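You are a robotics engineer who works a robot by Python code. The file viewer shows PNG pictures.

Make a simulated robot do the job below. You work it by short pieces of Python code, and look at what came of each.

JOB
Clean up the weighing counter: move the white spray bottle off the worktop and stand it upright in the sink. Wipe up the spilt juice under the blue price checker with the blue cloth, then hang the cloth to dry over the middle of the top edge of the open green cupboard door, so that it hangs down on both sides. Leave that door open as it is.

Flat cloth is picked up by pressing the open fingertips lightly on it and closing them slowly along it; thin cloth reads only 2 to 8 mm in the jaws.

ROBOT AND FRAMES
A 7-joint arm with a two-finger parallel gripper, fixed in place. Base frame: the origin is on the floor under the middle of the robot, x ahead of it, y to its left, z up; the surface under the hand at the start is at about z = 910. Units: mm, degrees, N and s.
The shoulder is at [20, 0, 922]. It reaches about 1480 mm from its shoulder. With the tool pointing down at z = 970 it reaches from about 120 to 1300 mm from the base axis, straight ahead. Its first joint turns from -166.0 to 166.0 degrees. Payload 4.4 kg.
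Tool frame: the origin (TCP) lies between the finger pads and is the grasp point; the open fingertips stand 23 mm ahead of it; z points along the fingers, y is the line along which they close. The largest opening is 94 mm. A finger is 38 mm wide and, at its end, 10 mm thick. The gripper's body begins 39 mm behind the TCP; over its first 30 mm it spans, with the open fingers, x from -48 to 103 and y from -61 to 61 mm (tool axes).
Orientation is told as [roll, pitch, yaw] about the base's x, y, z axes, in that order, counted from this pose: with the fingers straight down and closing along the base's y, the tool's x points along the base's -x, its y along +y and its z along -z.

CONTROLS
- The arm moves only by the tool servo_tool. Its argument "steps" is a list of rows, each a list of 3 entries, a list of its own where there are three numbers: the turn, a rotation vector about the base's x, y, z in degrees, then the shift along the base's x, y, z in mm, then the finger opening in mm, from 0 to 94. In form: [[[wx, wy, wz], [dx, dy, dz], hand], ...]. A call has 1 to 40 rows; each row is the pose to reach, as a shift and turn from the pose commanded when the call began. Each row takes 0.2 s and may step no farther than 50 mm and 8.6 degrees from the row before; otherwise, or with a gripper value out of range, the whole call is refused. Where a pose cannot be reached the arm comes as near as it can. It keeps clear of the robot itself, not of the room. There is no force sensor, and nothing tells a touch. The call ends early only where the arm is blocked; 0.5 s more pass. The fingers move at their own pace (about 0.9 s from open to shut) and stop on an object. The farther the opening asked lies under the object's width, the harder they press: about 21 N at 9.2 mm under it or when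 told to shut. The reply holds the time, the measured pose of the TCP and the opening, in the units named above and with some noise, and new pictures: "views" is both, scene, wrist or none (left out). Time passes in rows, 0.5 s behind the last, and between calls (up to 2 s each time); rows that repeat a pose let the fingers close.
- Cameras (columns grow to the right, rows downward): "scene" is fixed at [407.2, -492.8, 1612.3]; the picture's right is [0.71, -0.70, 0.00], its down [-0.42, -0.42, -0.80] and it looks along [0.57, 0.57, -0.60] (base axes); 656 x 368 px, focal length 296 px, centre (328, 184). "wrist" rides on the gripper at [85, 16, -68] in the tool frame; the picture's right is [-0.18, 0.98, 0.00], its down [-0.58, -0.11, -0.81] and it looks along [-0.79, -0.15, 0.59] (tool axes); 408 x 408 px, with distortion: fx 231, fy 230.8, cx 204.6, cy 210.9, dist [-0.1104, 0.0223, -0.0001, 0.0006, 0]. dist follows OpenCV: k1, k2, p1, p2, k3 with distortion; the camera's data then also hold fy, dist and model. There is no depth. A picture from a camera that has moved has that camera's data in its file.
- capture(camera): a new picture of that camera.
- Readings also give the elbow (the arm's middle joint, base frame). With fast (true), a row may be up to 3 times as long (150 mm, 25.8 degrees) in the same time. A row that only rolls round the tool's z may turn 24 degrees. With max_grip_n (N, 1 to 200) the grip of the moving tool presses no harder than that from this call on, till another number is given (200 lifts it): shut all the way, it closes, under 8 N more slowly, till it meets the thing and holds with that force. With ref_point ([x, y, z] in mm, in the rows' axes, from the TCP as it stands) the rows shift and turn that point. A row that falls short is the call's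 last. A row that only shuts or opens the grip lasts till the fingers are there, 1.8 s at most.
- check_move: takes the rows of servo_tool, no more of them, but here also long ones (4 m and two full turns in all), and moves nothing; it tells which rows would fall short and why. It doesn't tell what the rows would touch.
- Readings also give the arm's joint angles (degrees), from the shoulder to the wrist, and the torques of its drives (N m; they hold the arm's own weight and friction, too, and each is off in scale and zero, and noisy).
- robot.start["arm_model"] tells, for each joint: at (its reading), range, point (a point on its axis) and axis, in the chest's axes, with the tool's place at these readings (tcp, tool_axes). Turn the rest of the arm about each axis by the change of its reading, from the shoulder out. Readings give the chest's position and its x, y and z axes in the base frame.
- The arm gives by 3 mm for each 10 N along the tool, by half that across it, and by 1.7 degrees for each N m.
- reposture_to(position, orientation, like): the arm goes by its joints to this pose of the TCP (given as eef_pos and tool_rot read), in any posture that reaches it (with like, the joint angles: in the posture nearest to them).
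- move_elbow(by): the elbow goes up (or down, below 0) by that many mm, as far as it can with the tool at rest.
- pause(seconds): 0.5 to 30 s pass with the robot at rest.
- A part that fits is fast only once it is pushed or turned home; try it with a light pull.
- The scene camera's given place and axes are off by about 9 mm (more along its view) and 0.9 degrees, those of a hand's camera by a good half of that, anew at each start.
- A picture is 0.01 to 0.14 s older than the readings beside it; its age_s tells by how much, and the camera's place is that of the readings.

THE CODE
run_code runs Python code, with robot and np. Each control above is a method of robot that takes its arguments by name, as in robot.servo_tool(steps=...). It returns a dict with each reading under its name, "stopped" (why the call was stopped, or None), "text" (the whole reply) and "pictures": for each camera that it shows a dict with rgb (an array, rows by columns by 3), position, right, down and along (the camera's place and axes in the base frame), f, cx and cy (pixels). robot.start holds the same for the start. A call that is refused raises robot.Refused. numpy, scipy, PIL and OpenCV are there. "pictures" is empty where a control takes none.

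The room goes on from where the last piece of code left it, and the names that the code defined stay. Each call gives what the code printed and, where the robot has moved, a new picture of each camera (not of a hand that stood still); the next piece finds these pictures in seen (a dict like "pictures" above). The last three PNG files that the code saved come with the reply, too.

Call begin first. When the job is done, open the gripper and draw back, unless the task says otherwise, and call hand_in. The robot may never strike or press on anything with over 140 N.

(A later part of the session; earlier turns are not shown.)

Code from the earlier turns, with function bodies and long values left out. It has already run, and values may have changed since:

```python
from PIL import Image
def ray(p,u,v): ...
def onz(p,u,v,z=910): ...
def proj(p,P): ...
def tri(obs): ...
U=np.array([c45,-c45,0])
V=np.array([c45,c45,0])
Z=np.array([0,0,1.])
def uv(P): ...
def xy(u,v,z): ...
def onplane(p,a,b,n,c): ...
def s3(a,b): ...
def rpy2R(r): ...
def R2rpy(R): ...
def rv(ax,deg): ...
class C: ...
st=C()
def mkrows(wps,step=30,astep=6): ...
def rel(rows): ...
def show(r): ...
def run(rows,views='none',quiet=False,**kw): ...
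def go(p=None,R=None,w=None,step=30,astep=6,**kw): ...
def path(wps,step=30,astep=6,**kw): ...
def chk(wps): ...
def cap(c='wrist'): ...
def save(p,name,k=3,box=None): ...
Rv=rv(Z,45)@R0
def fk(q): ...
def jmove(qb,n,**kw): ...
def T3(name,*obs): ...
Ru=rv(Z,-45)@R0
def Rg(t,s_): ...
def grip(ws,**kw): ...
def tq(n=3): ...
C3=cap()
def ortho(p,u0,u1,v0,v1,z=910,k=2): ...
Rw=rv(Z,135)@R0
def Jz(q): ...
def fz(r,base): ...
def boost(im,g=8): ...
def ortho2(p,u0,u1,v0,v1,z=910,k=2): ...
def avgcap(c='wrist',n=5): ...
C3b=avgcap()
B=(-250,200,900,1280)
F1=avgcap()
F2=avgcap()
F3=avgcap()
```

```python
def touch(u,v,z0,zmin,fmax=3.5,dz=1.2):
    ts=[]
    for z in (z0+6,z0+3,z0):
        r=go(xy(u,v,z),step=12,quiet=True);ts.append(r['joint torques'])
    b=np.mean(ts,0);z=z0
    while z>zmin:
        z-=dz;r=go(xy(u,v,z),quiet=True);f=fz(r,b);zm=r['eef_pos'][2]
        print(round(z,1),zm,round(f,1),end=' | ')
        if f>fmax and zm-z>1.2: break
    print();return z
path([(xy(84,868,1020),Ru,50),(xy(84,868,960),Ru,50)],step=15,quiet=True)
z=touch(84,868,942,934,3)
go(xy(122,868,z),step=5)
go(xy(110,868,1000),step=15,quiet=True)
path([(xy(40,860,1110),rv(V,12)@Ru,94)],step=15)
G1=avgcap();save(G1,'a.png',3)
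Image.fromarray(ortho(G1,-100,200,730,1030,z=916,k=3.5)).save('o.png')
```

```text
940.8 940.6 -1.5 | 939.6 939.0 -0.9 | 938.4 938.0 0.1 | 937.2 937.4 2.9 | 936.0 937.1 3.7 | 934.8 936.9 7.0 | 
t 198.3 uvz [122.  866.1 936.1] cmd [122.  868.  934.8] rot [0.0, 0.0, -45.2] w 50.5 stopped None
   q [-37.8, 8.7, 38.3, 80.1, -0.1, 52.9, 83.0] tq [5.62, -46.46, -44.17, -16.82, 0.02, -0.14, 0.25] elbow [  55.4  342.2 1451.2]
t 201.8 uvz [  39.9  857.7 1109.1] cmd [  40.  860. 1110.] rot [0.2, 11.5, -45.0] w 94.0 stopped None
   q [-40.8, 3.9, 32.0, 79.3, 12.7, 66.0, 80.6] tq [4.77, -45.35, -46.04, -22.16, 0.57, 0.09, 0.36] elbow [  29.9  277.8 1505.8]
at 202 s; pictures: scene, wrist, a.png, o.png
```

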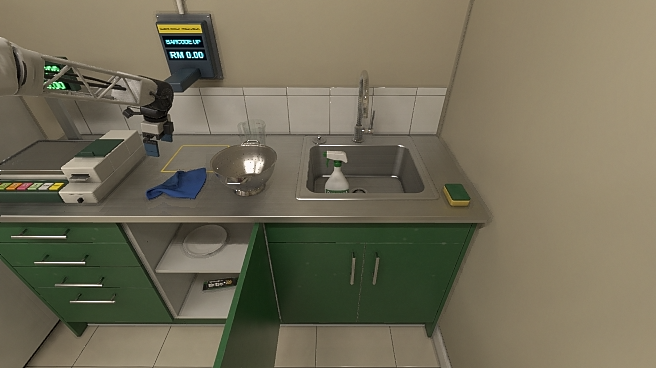

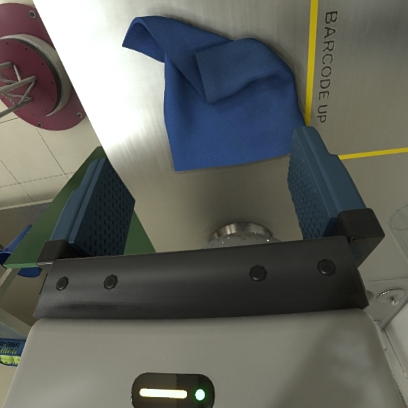

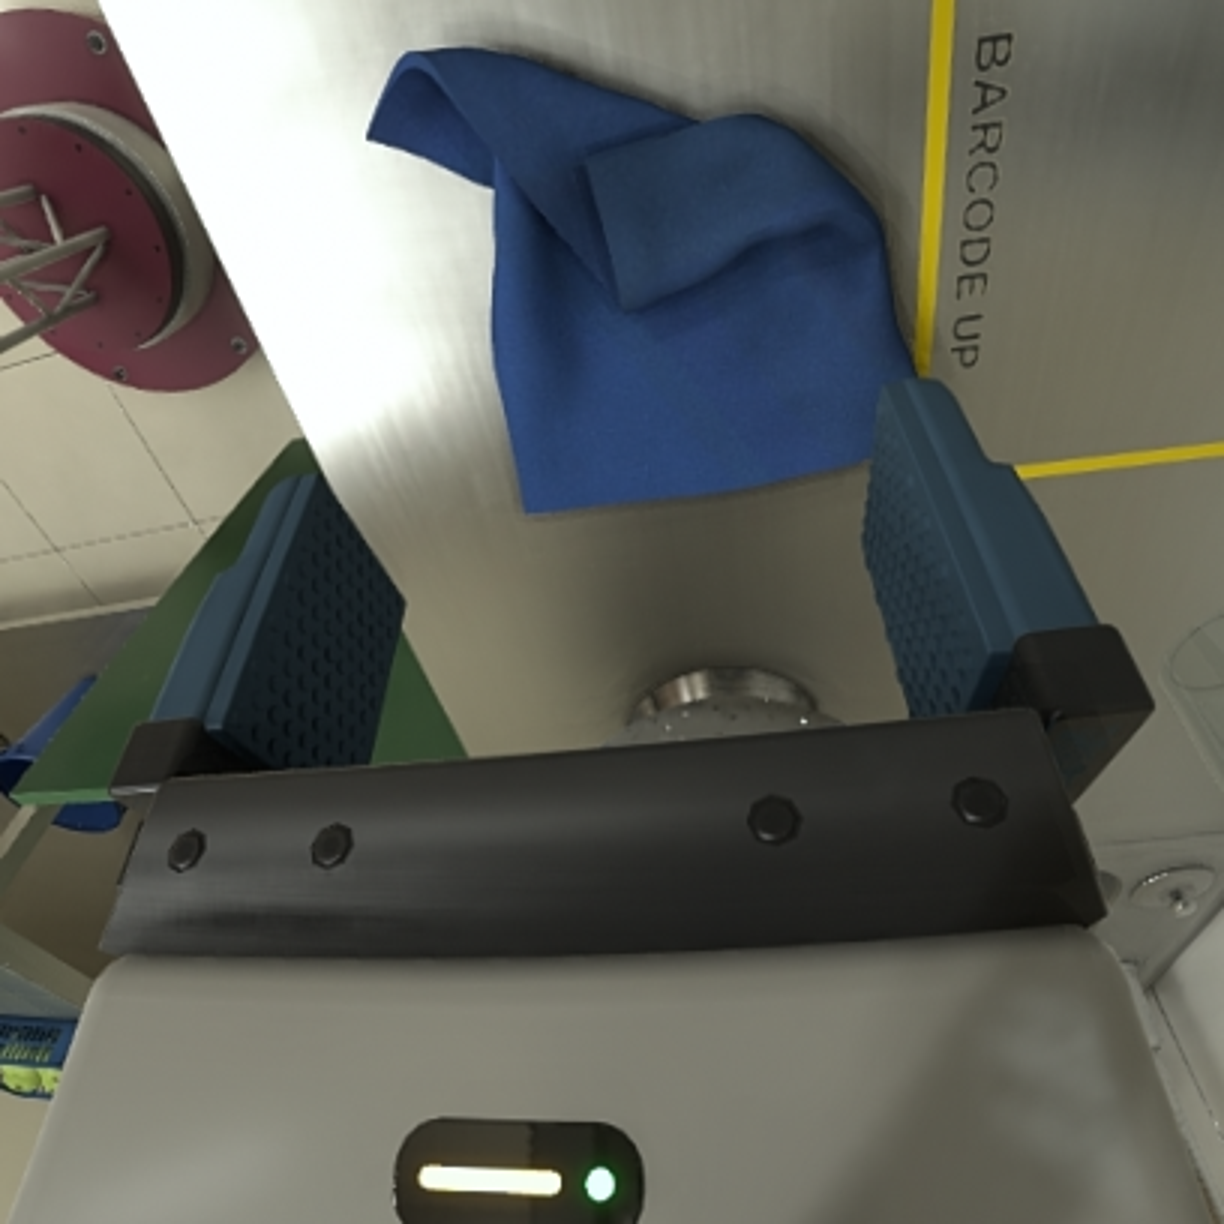

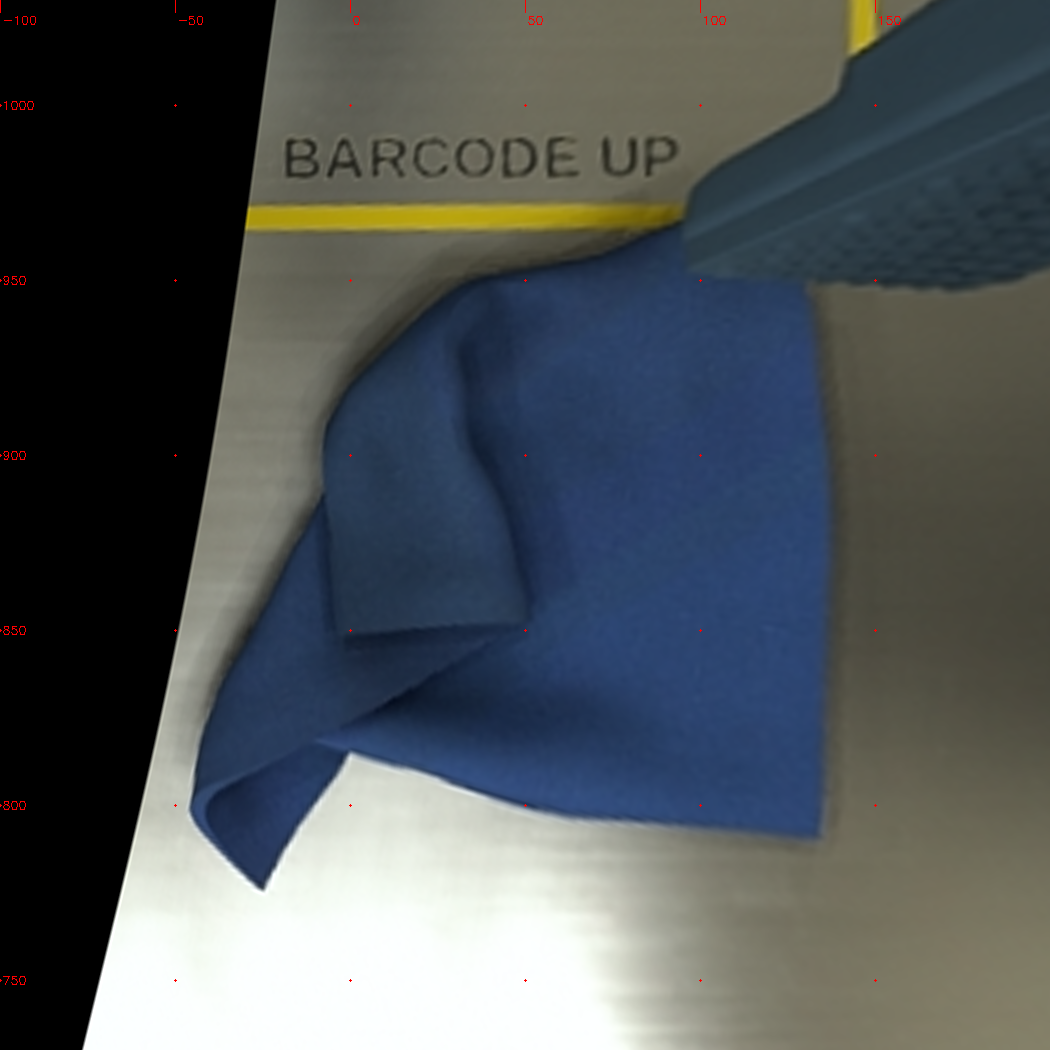

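```python
path([(xy(80,880,1060),Rv,60),(xy(95,893,965),Rv,50)],step=15,quiet=True)
save(cap(),'a.png',2)
z=touch(95,893,942,933,4.5)
grip(list(np.linspace(46,0,12))+[0,0])
save(cap(),'b.png',2);save(cap('scene'),'c.png',7,(90,100,240,225))
```

```text
940.8 938.8 0.4 | 939.6 939.3 -0.6 | 938.4 937.6 0.4 | 937.2 936.7 3.3 | 936.0 936.4 4.4 | 934.8 936.8 6.0 | 
t 220.0 uvz [ 95.  891.3 937.1] cmd [ 95.  893.  934.8] rot [-0.1, -0.5, 44.9] w 6.9 stopped None
   q [-39.8, 10.0, 39.0, 76.9, -0.2, 53.7, -5.1] tq [4.37, -48.58, -43.28, -16.16, 0.35, 0.11, 0.19] elbow [  49.4  358.9 1438.2]
at 220 s; pictures: scene, wrist, a.png, b.png, c.png
```

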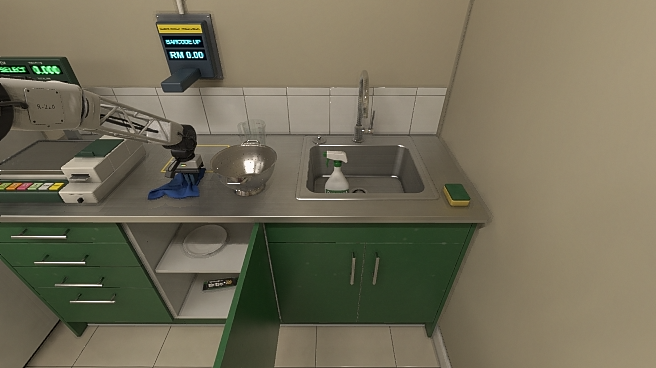

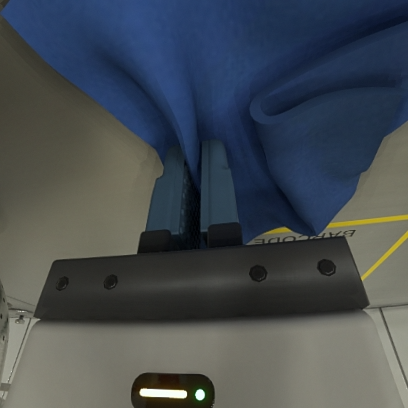

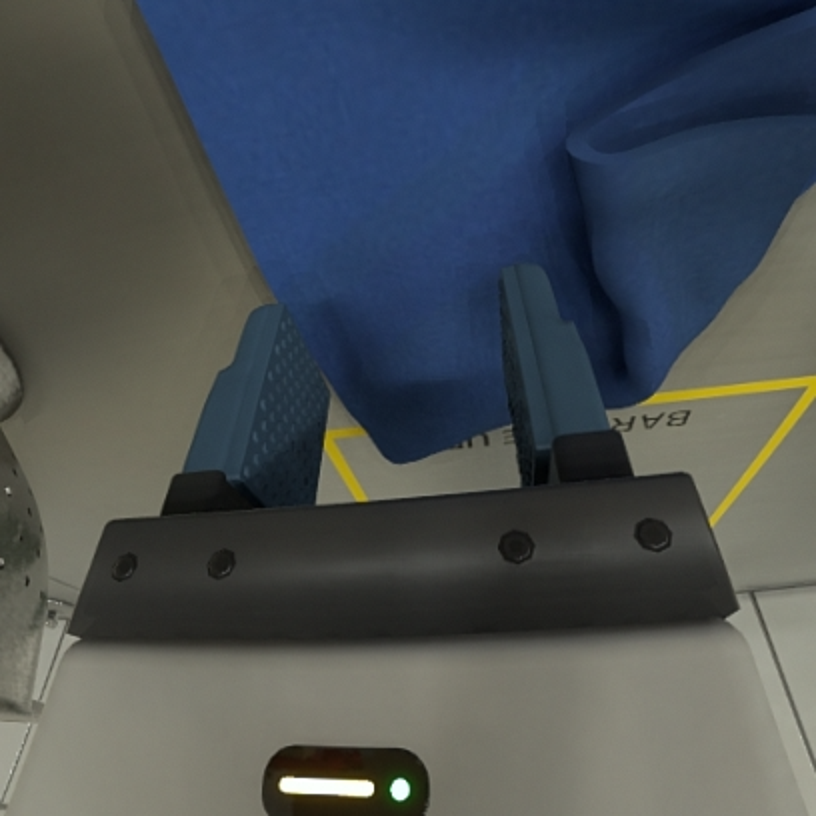

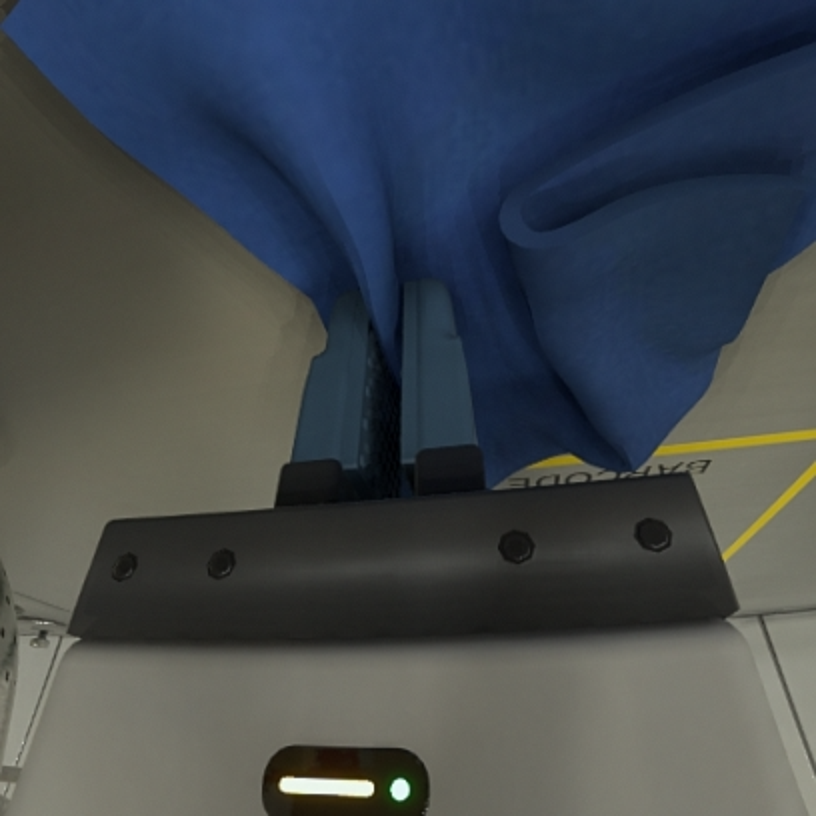

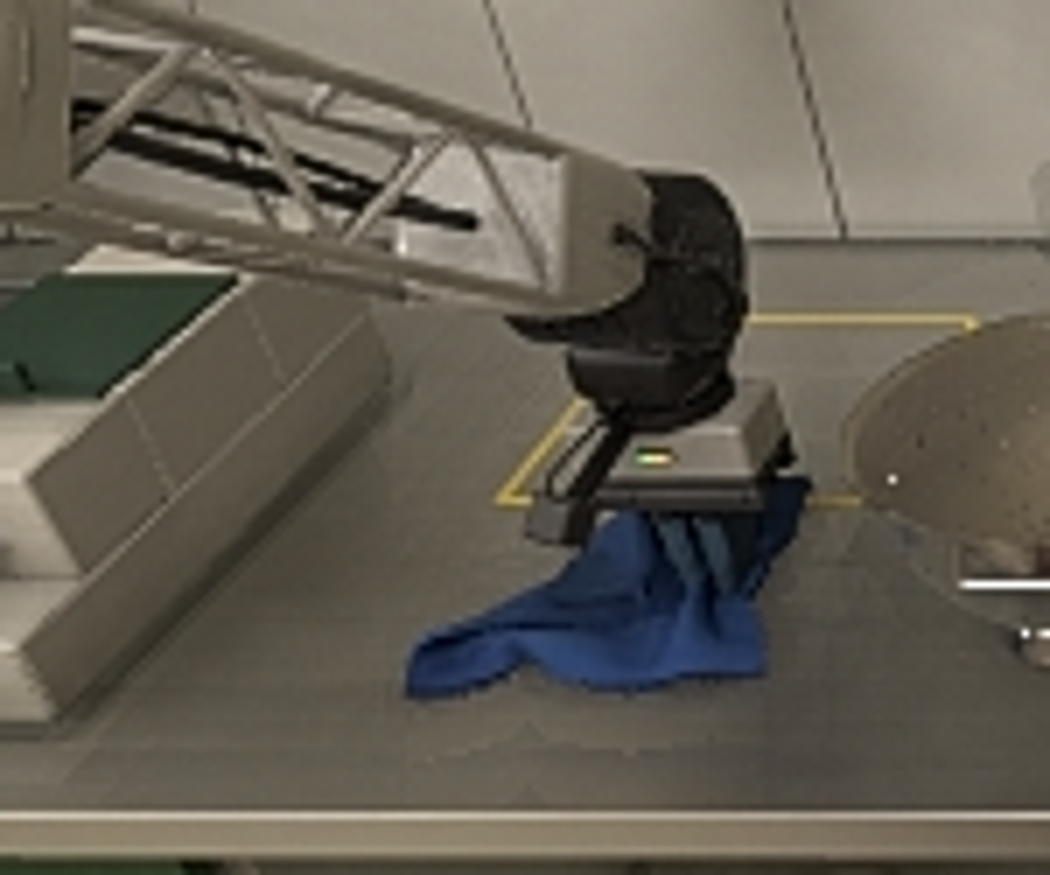

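```python
path([(xy(85,890,1000),None,0),(xy(50,870,1150),None,0)],step=12)
robot.pause(seconds=1.5)
H1=cap();save(H1,'b.png',2);HS1=cap('scene');save(HS1,'c.png',8,(100,90,230,215))
```

```text
t 224.2 uvz [  50.9  868.5 1148.9] cmd [  50.  870. 1150.] rot [-0.2, -0.3, 45.0] w 5.8 stopped None
   q [-42.6, 3.6, 31.4, 76.4, -0.2, 68.2, -2.4] tq [3.9, -46.14, -46.44, -21.8, 0.29, 0.17, -0.02] elbow [  26.   270.  1510.8]
at 226 s; pictures: scene, wrist, b.png, c.png
```

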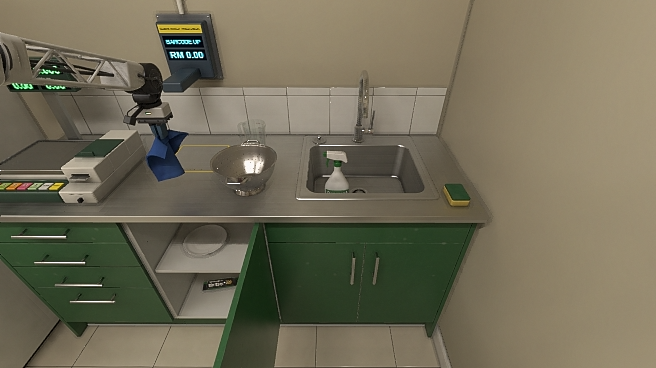

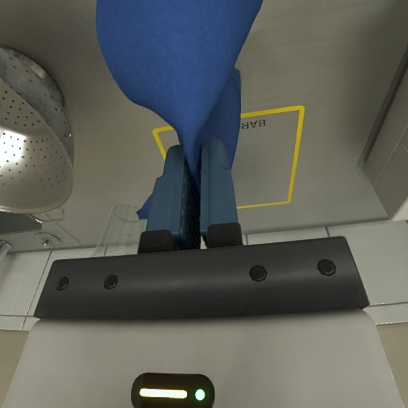

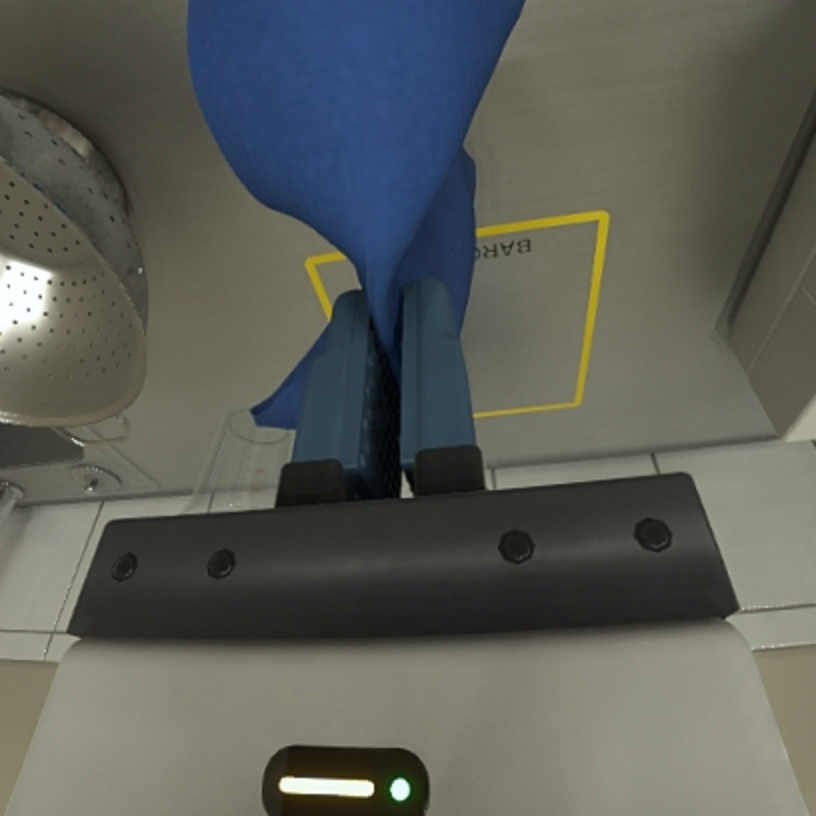

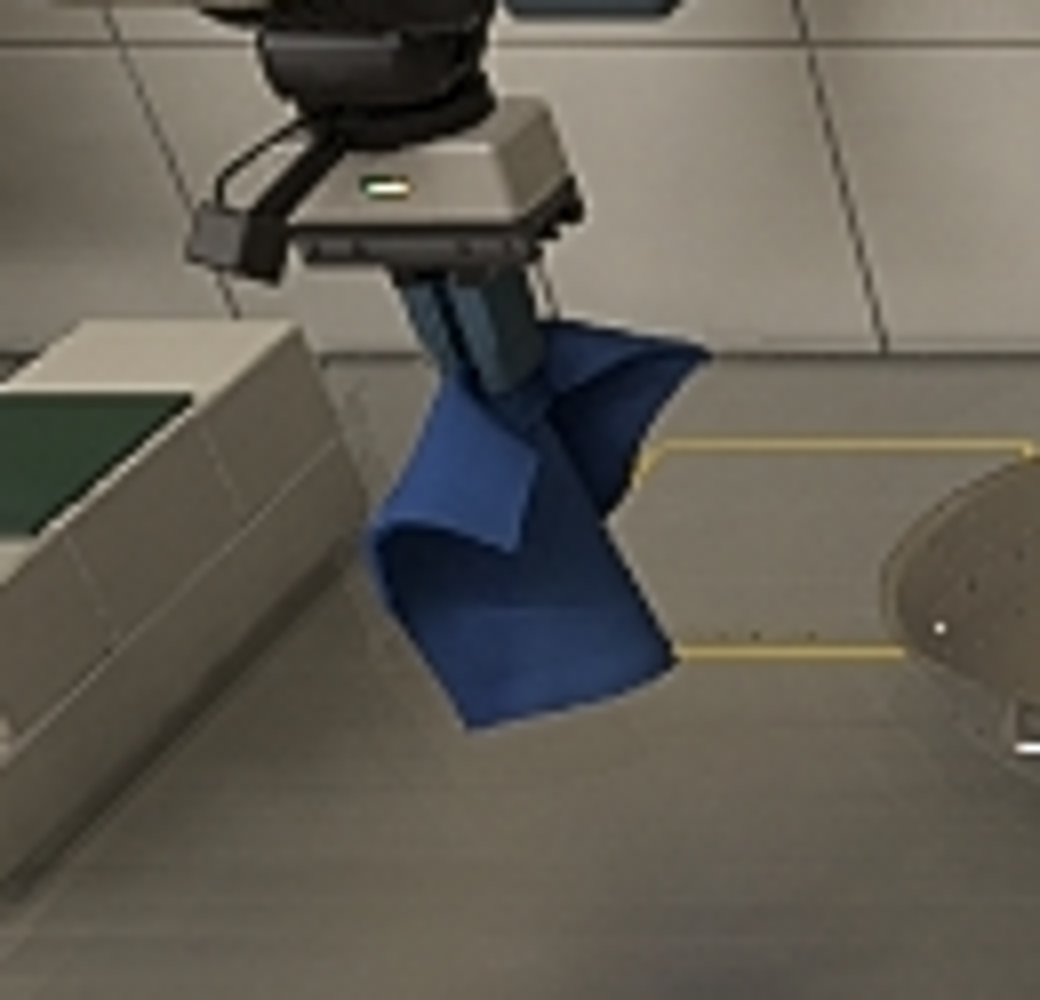

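```python
wps=[(xy(95,700,1140),None,0),(xy(250,520,1100),None,0),(xy(280,455,1090),None,0)]
print(robot.check_move(steps=rel(mkrows(wps)))['text'])
path(wps,step=15)
robot.pause(seconds=1)
HS2=cap('scene');c=proj(HS2,st.p).astype(int);print(c)
def crop(p,name,P,k=7,w=70,up=40,dn=100):
    c=proj(p,P).astype(int);save(p,name,k,(max(c[0]-w,0),max(c[1]-up,0),c[0]+w,min(c[1]+dn,368)))
crop(HS2,'a.png',st.p)
```

```text
every row is in reach
t 235.8 uvz [ 281.1  454.2 1090.5] cmd [ 280.  455. 1090.] rot [-0.2, 0.0, 45.0] w 5.8 stopped None
   q [-13.8, -27.8, 38.4, 110.2, -0.2, 59.2, -31.0] tq [4.45, -14.09, -36.04, -20.48, 0.2, 0.1, 0.3] elbow [  -9.1  -26.9 1542.9]
[183 229]
at 237 s; pictures: scene, wrist, a.png
```

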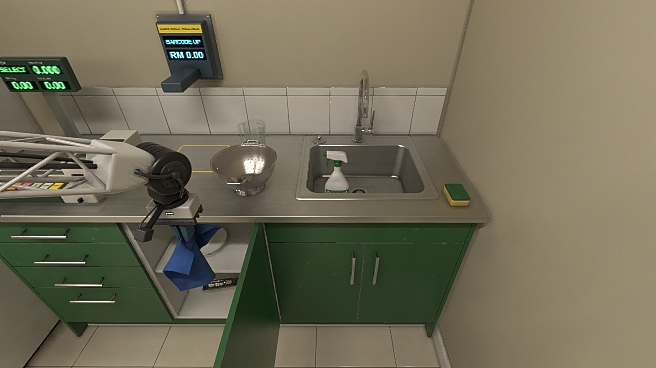

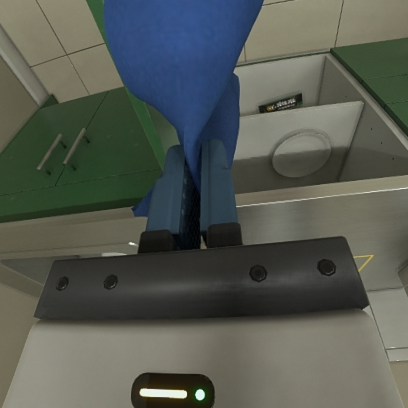

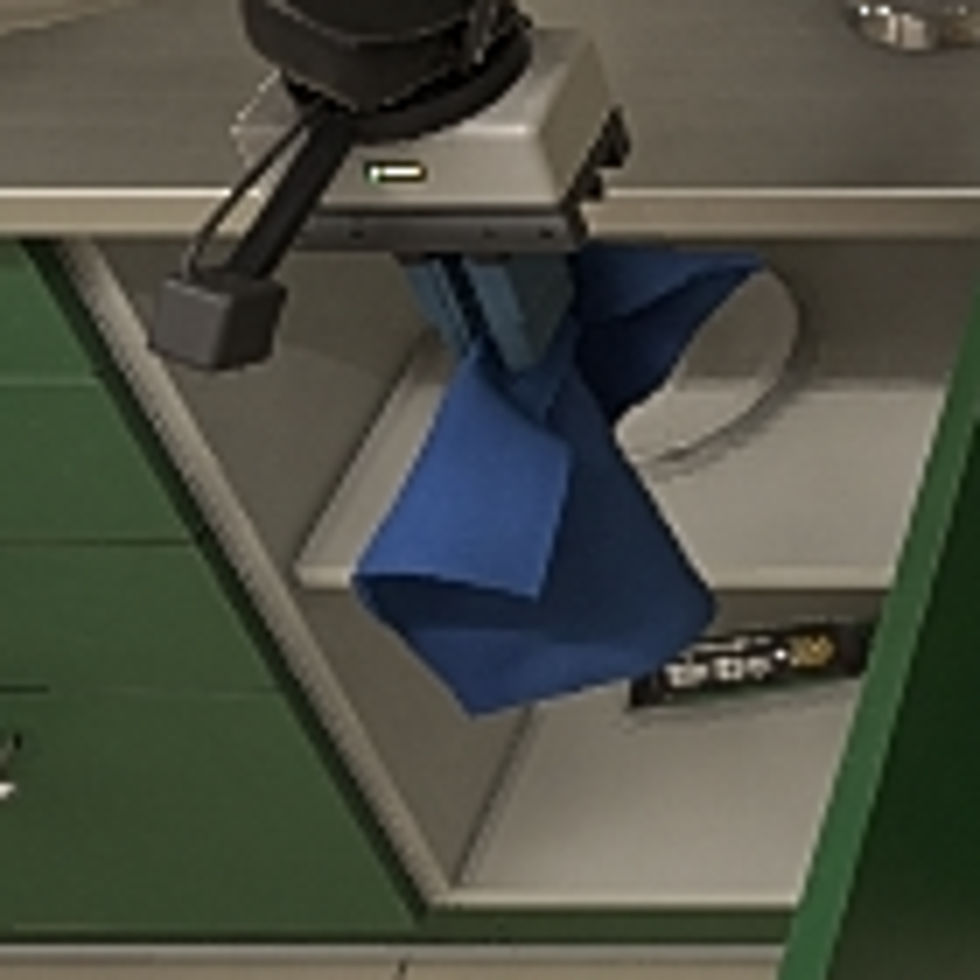

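```python
go(R=rv(Z,-55)@Rv,astep=5,quiet=True);robot.pause(seconds=1);HS3=cap('scene');crop(HS3,'a.png',st.p)
go(R=rv(Z,-100)@Rv,astep=5,quiet=True);robot.pause(seconds=1);HS4=cap('scene');crop(HS4,'b.png',st.p)
go(R=rv(Z,110)@rv(Z,-110)@Rv,astep=6,quiet=True)
go(R=rv(Z,100)@Rv,astep=6,quiet=True);robot.pause(seconds=1);HS5=cap('scene');crop(HS5,'c.png',st.p)
show(st.last)
```

```text
t 254.9 uvz [ 280.7  452.5 1088.9] cmd [ 280.  455. 1090.] rot [0.3, -0.2, 144.8] w 6.2 stopped None
   q [-13.8, -28.4, 39.5, 109.5, 0.0, 59.6, -131.0] tq [4.48, -10.51, -34.93, -20.62, 0.42, -0.25, 0.4] elbow [ -13.   -27.  1541.6]
at 256 s; pictures: scene, wrist, a.png, b.png, c.png
```

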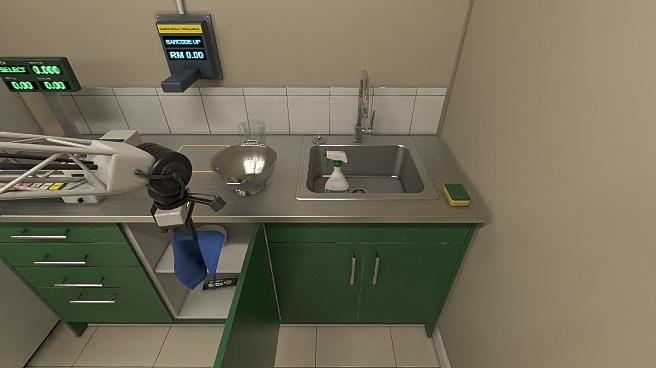

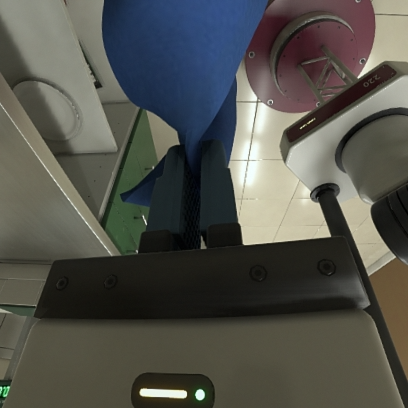

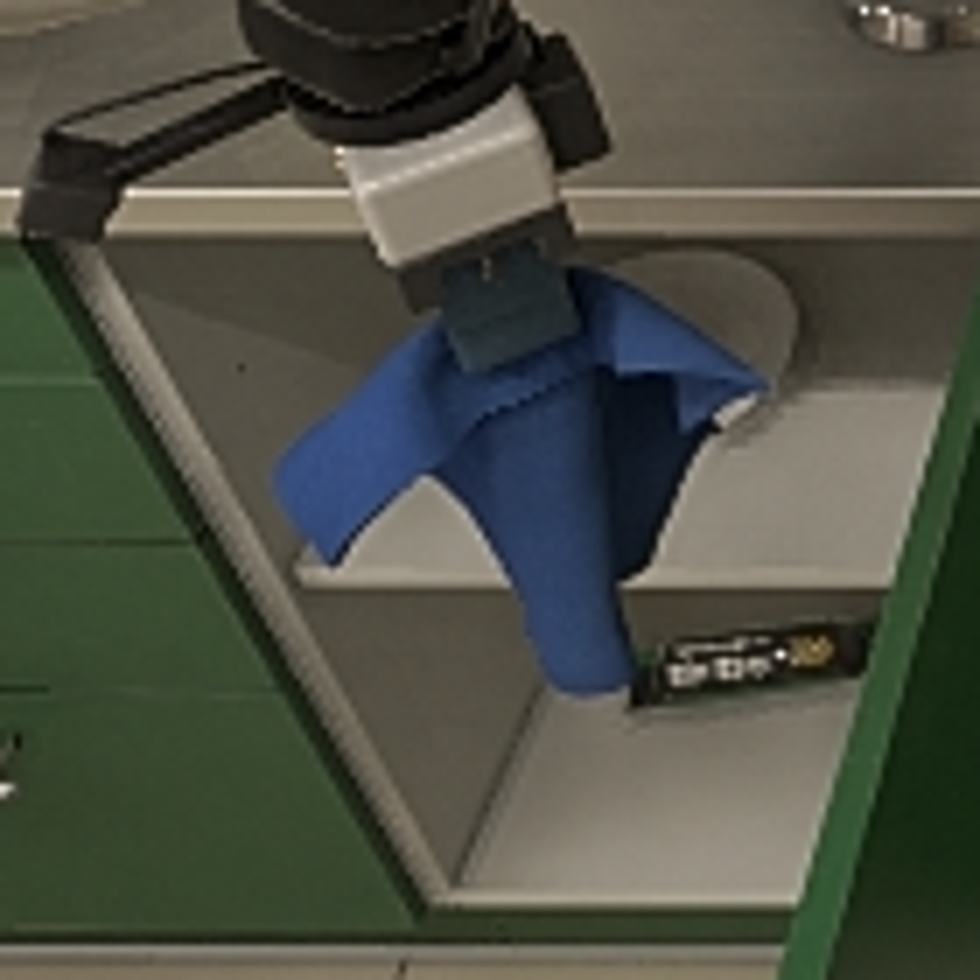

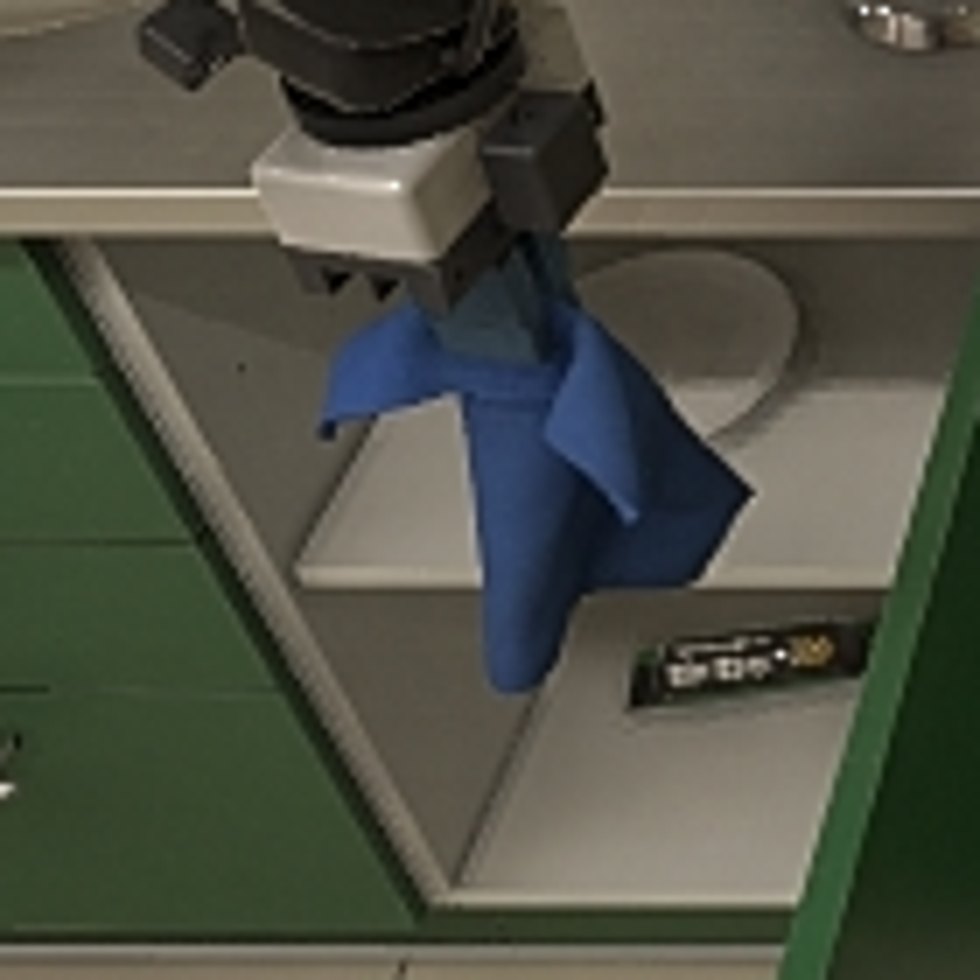

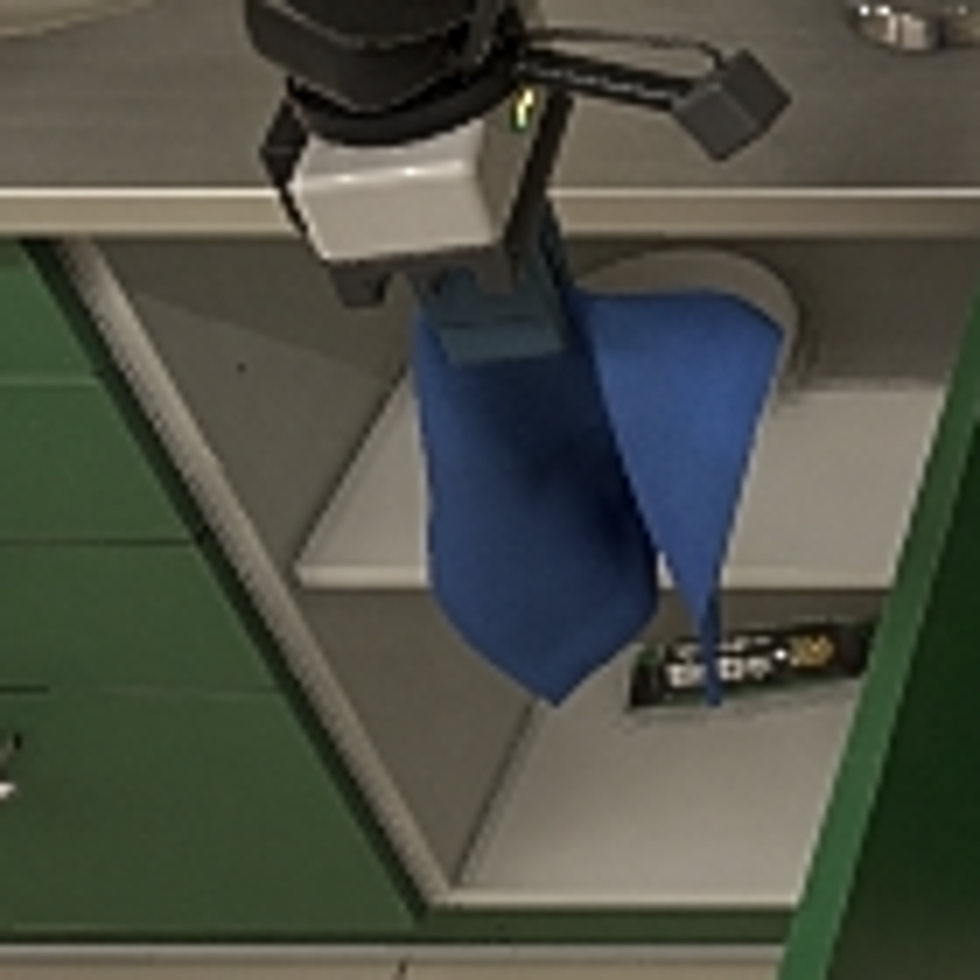

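```python
go(R=Rv,astep=5,quiet=True)
path([(xy(285,455,1000),None,0),(xy(300,455,935),None,0)],step=12)
robot.pause(seconds=1)
crop(cap('scene'),'a.png',xy(340,455,900),up=60,dn=80)
go(xy(365,455,925),step=5)
crop(cap('scene'),'b.png',xy(340,455,900),up=60,dn=80)
go(xy(400,455,918),step=4)
crop(cap('scene'),'c.png',xy(340,455,900),up=60,dn=80)
```

```text
t 263.6 uvz [300.  453.9 934.1] cmd [300. 455. 935.] rot [-0.1, 0.0, 45.1] w 6.2 stopped None
   q [-12.0, -23.0, 47.2, 111.3, -0.2, 44.4, -32.9] tq [5.18, -18.81, -35.18, -17.91, 0.23, 0.03, 0.21] elbow [  40.2   54.7 1518.9]
t 268.5 uvz [365.9 453.6 924.5] cmd [365. 455. 925.] rot [-0.1, 0.0, 45.1] w 6.2 stopped None
   q [-6.3, -19.0, 47.4, 107.7, -0.1, 43.9, -38.6] tq [5.19, -23.24, -38.09, -18.12, 0.32, 0.14, 0.23] elbow [  73.3   89.4 1513. ]
t 271.0 uvz [399.8 451.3 917.3] cmd [400. 455. 918.] rot [-0.1, 0.0, 45.1] w 6.2 stopped None
   q [-3.7, -16.7, 47.5, 105.6, -0.1, 43.6, -41.2] tq [4.87, -25.93, -40.4, -17.42, 0.48, -0.34, 0.38] elbow [  93.9  101.5 1513.5]
at 271 s; pictures: scene, wrist, a.png, b.png, c.png
```

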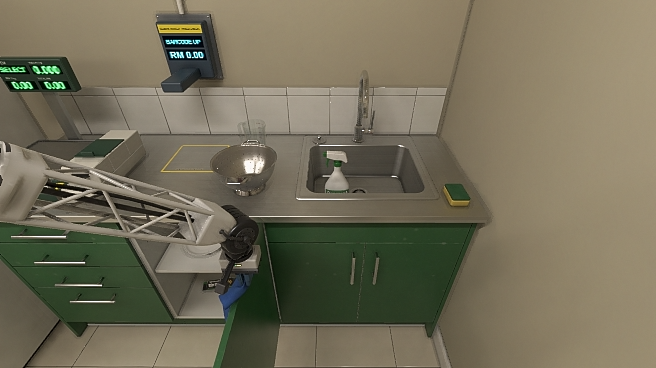

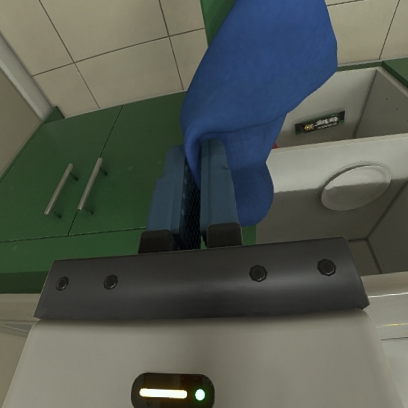

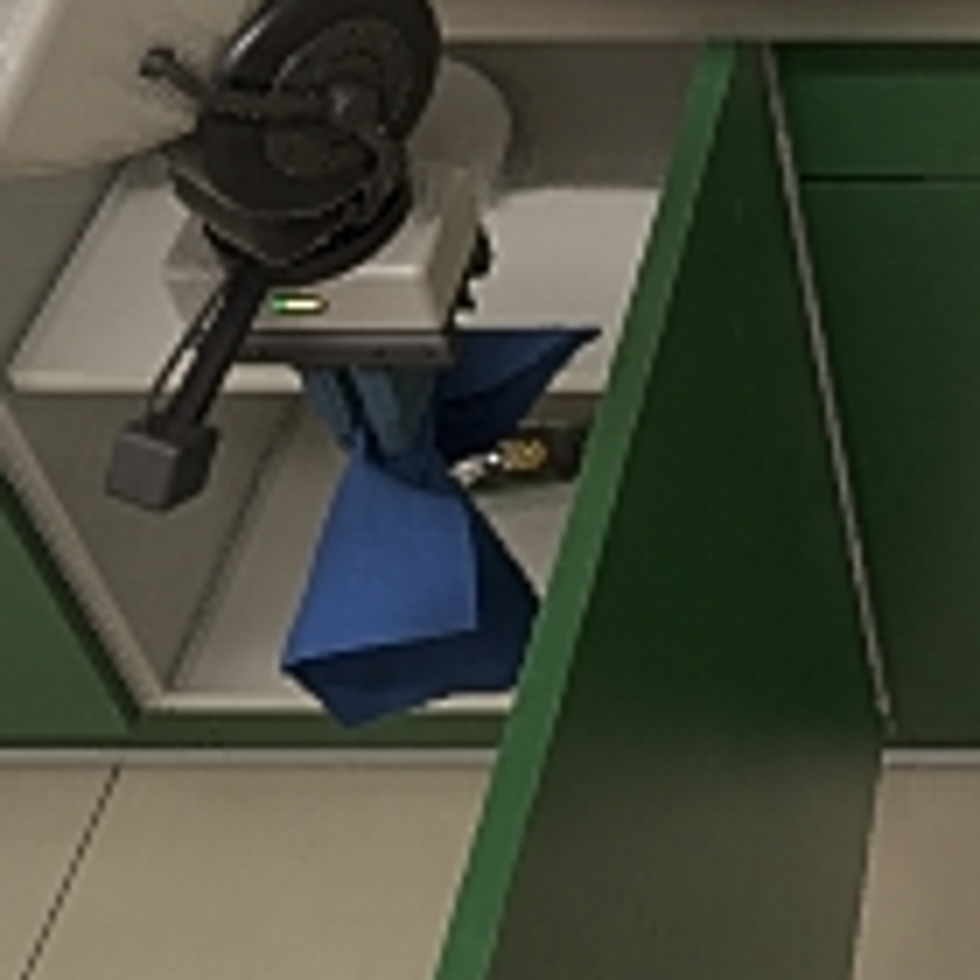

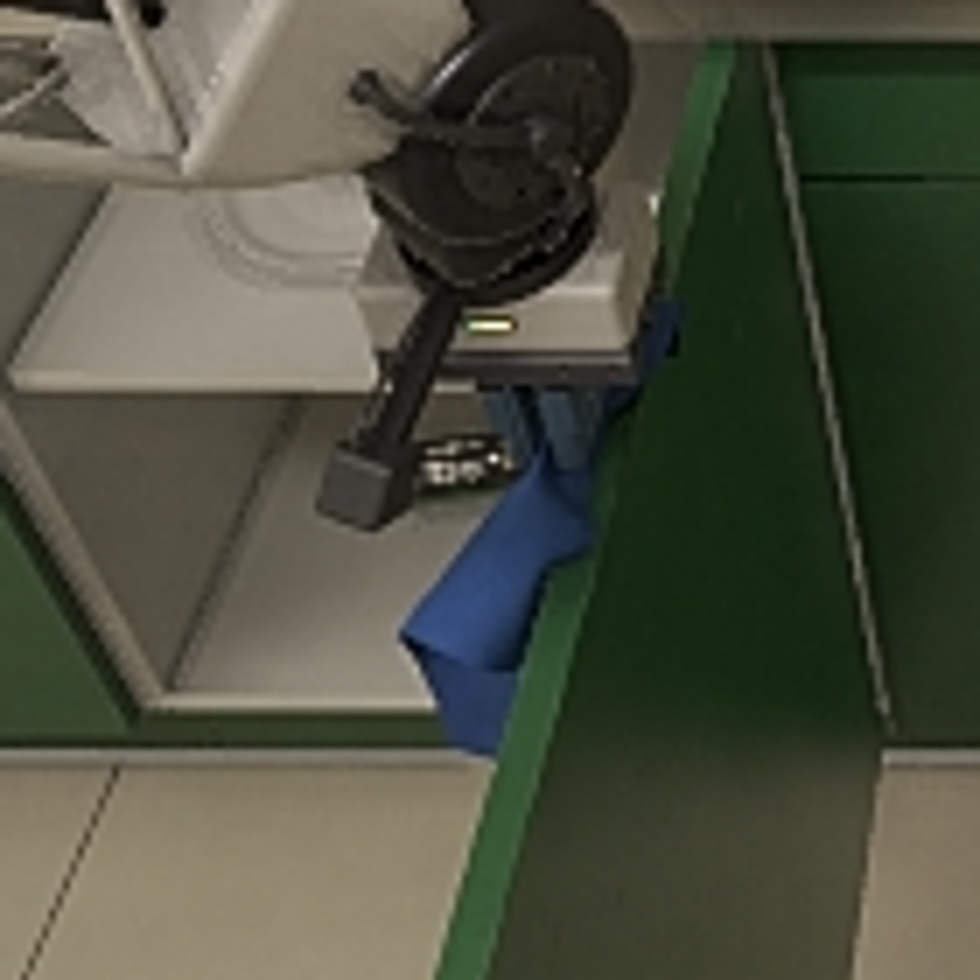

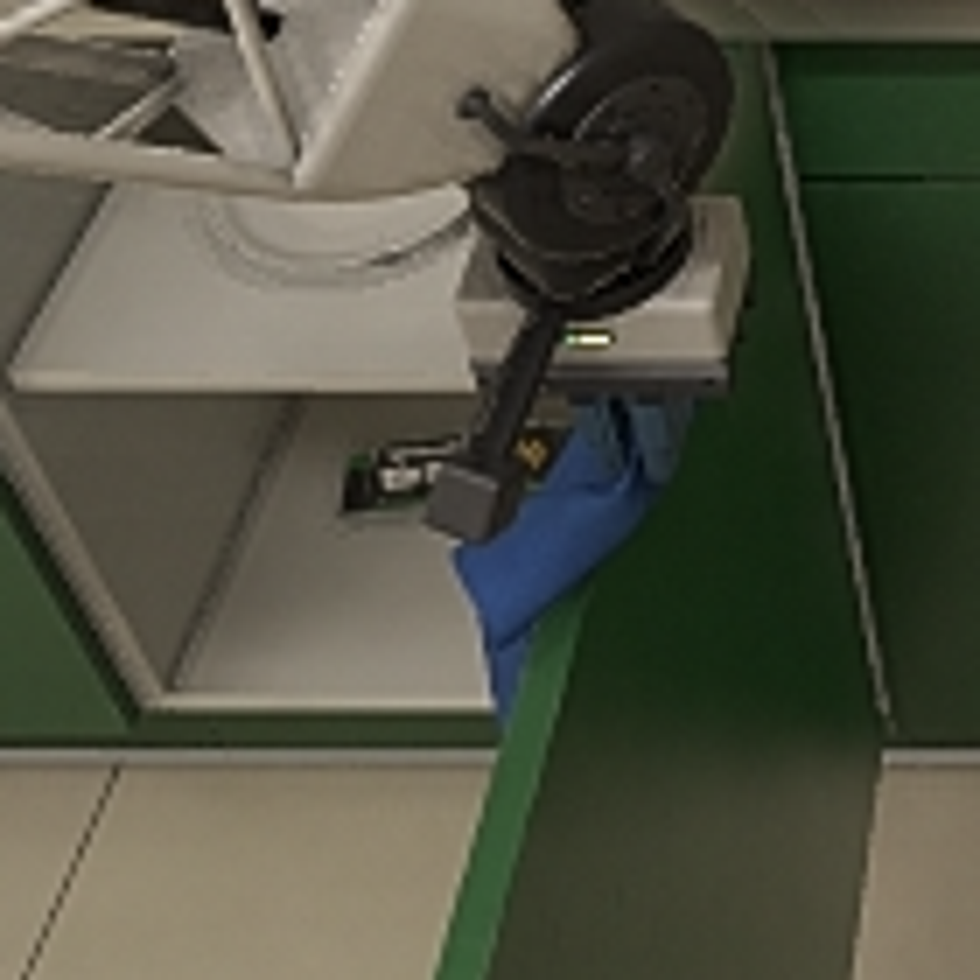

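```python
path([(xy(340,455,940),None,0),(xy(285,455,1000),None,0)],step=8)
def relview(p,yaw,P0=xy(280.5,453.5,1089.5)):
    Rm=rv(Z,-yaw);q=dict(p)
    q['position']=Rm@(p['position']-P0)+np.array([0,0,23.])
    for k in('right','down','along'): q[k]=Rm@p[k]
    return q
v2,v3,v4,v5=relview(HS2,0),relview(HS3,-55),relview(HS4,-100),relview(HS5,100)
def T7(n,*obs):
    X,e=tri([(p,113+a/7-.43,189+b/7-.43) for p,a,b in obs]);print(n,uv(X),e)
T7('near wing corner',(v2,540,598),(v3,333,567),(v4,325,437))
T7('near wing fold',(v2,353,577),(v3,275,480))
T7('apex bottom',(v2,717,603),(v3,590,693),(v4,513,692))
T7('far wing tip',(v2,765,262),(v3,768,385),(v4,632,522))
T7('far corner2',(v3,683,432),(v4,547,432))
T7('near lower',(v2,470,716),(v5,715,705))
T7('far lower',(v4,753,490),(v5,553,705))
T7('far lower',(v4,697,582),(v5,553,705))
robot.pause(seconds=1)
crop(cap('scene'),'a.png',st.p)
```

```text
t 275.4 uvz [ 285.2  453.8 1001.1] cmd [ 285.  455. 1000.] rot [-0.1, 0.0, 45.1] w 6.2 stopped None
   q [-13.3, -26.2, 44.1, 111.2, -0.2, 50.8, -31.5] tq [4.71, -15.45, -35.61, -19.56, 0.44, -0.03, 0.27] elbow [  13.6   17.4 1533. ]
near wing corner [ 23.7 -77.6 -46.1] [1.6, 1.3, 2.1]
near wing fold [-24.9 -85.  -33.3] [7.5, 7.5]
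apex bottom [  48.5  -16.6 -138.3] [5.2, 5.8, 6.0]
far wing tip [ 57.   67.9 -23.9] [8.6, 4.6, 4.1]
far corner2 [ 44.2  34.1 -15.6] [13.9, 13.9]
near lower [ -47.6  -40.9 -165.2] [2.6, 2.6]
far lower [ -53.4   22.1 -147.1] [7.1, 7.1]
far lower [ -27.9   20.3 -169.4] [6.7, 6.7]
at 277 s; pictures: scene, wrist, a.png
```

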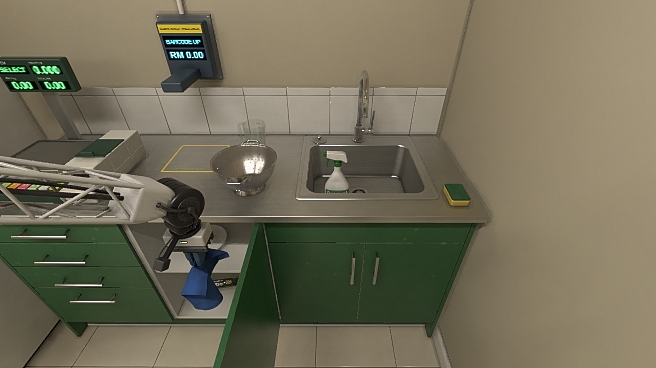

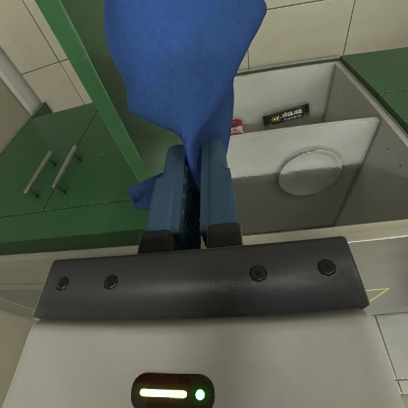

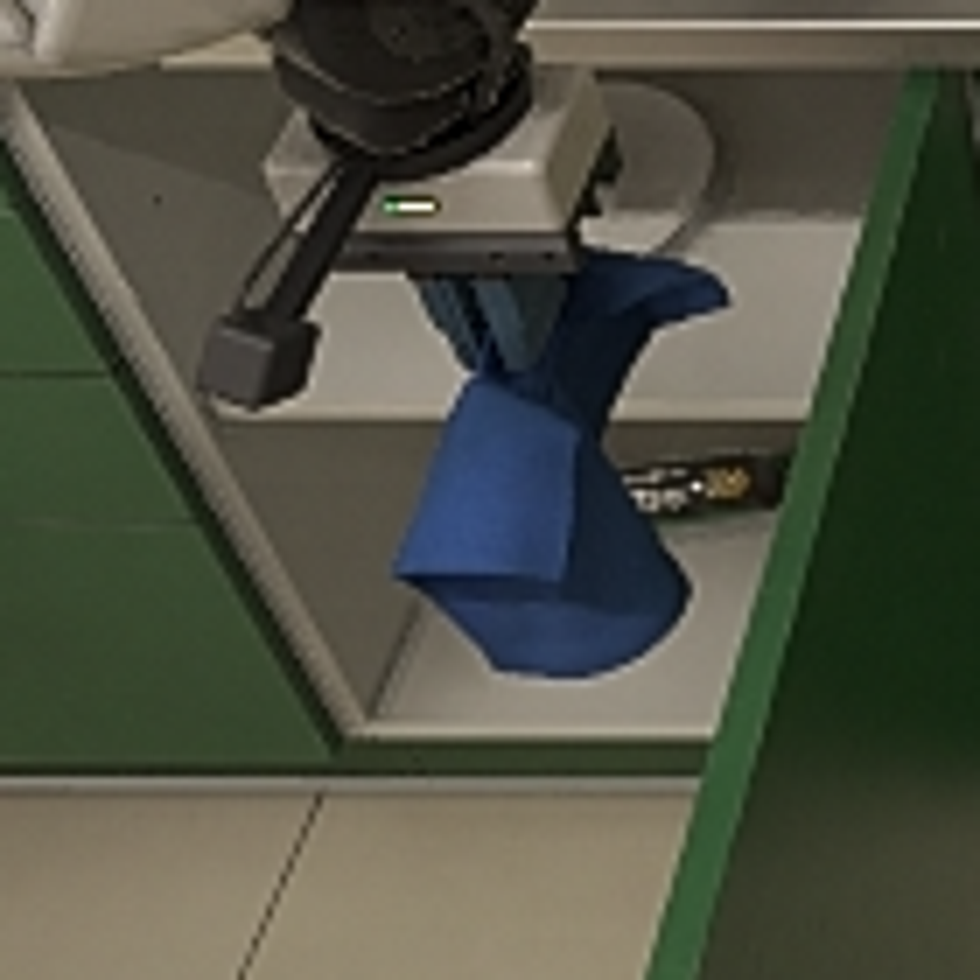

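```python
wps=[(xy(290,455,1040),rv(V,55)@Rv,0)]
print(robot.check_move(steps=rel(mkrows(wps)))['text'])
path(wps,astep=4)
robot.pause(seconds=1)
crop(cap('scene'),'a.png',st.p);save(cap(),'b.png',2)
```

```text
every row is in reach
t 282.1 uvz [ 291.5  453.2 1040.5] cmd [ 290.  455. 1040.] rot [55.0, 0.2, 45.0] w 6.2 stopped None
   q [-1.1, -13.6, 40.8, 105.7, 36.2, 91.5, -57.9] tq [5.66, -26.51, -37.81, -17.0, 0.61, 0.42, 0.37] elbow [  96.7   97.9 1530.6]
at 283 s; pictures: scene, wrist, a.png, b.png
```

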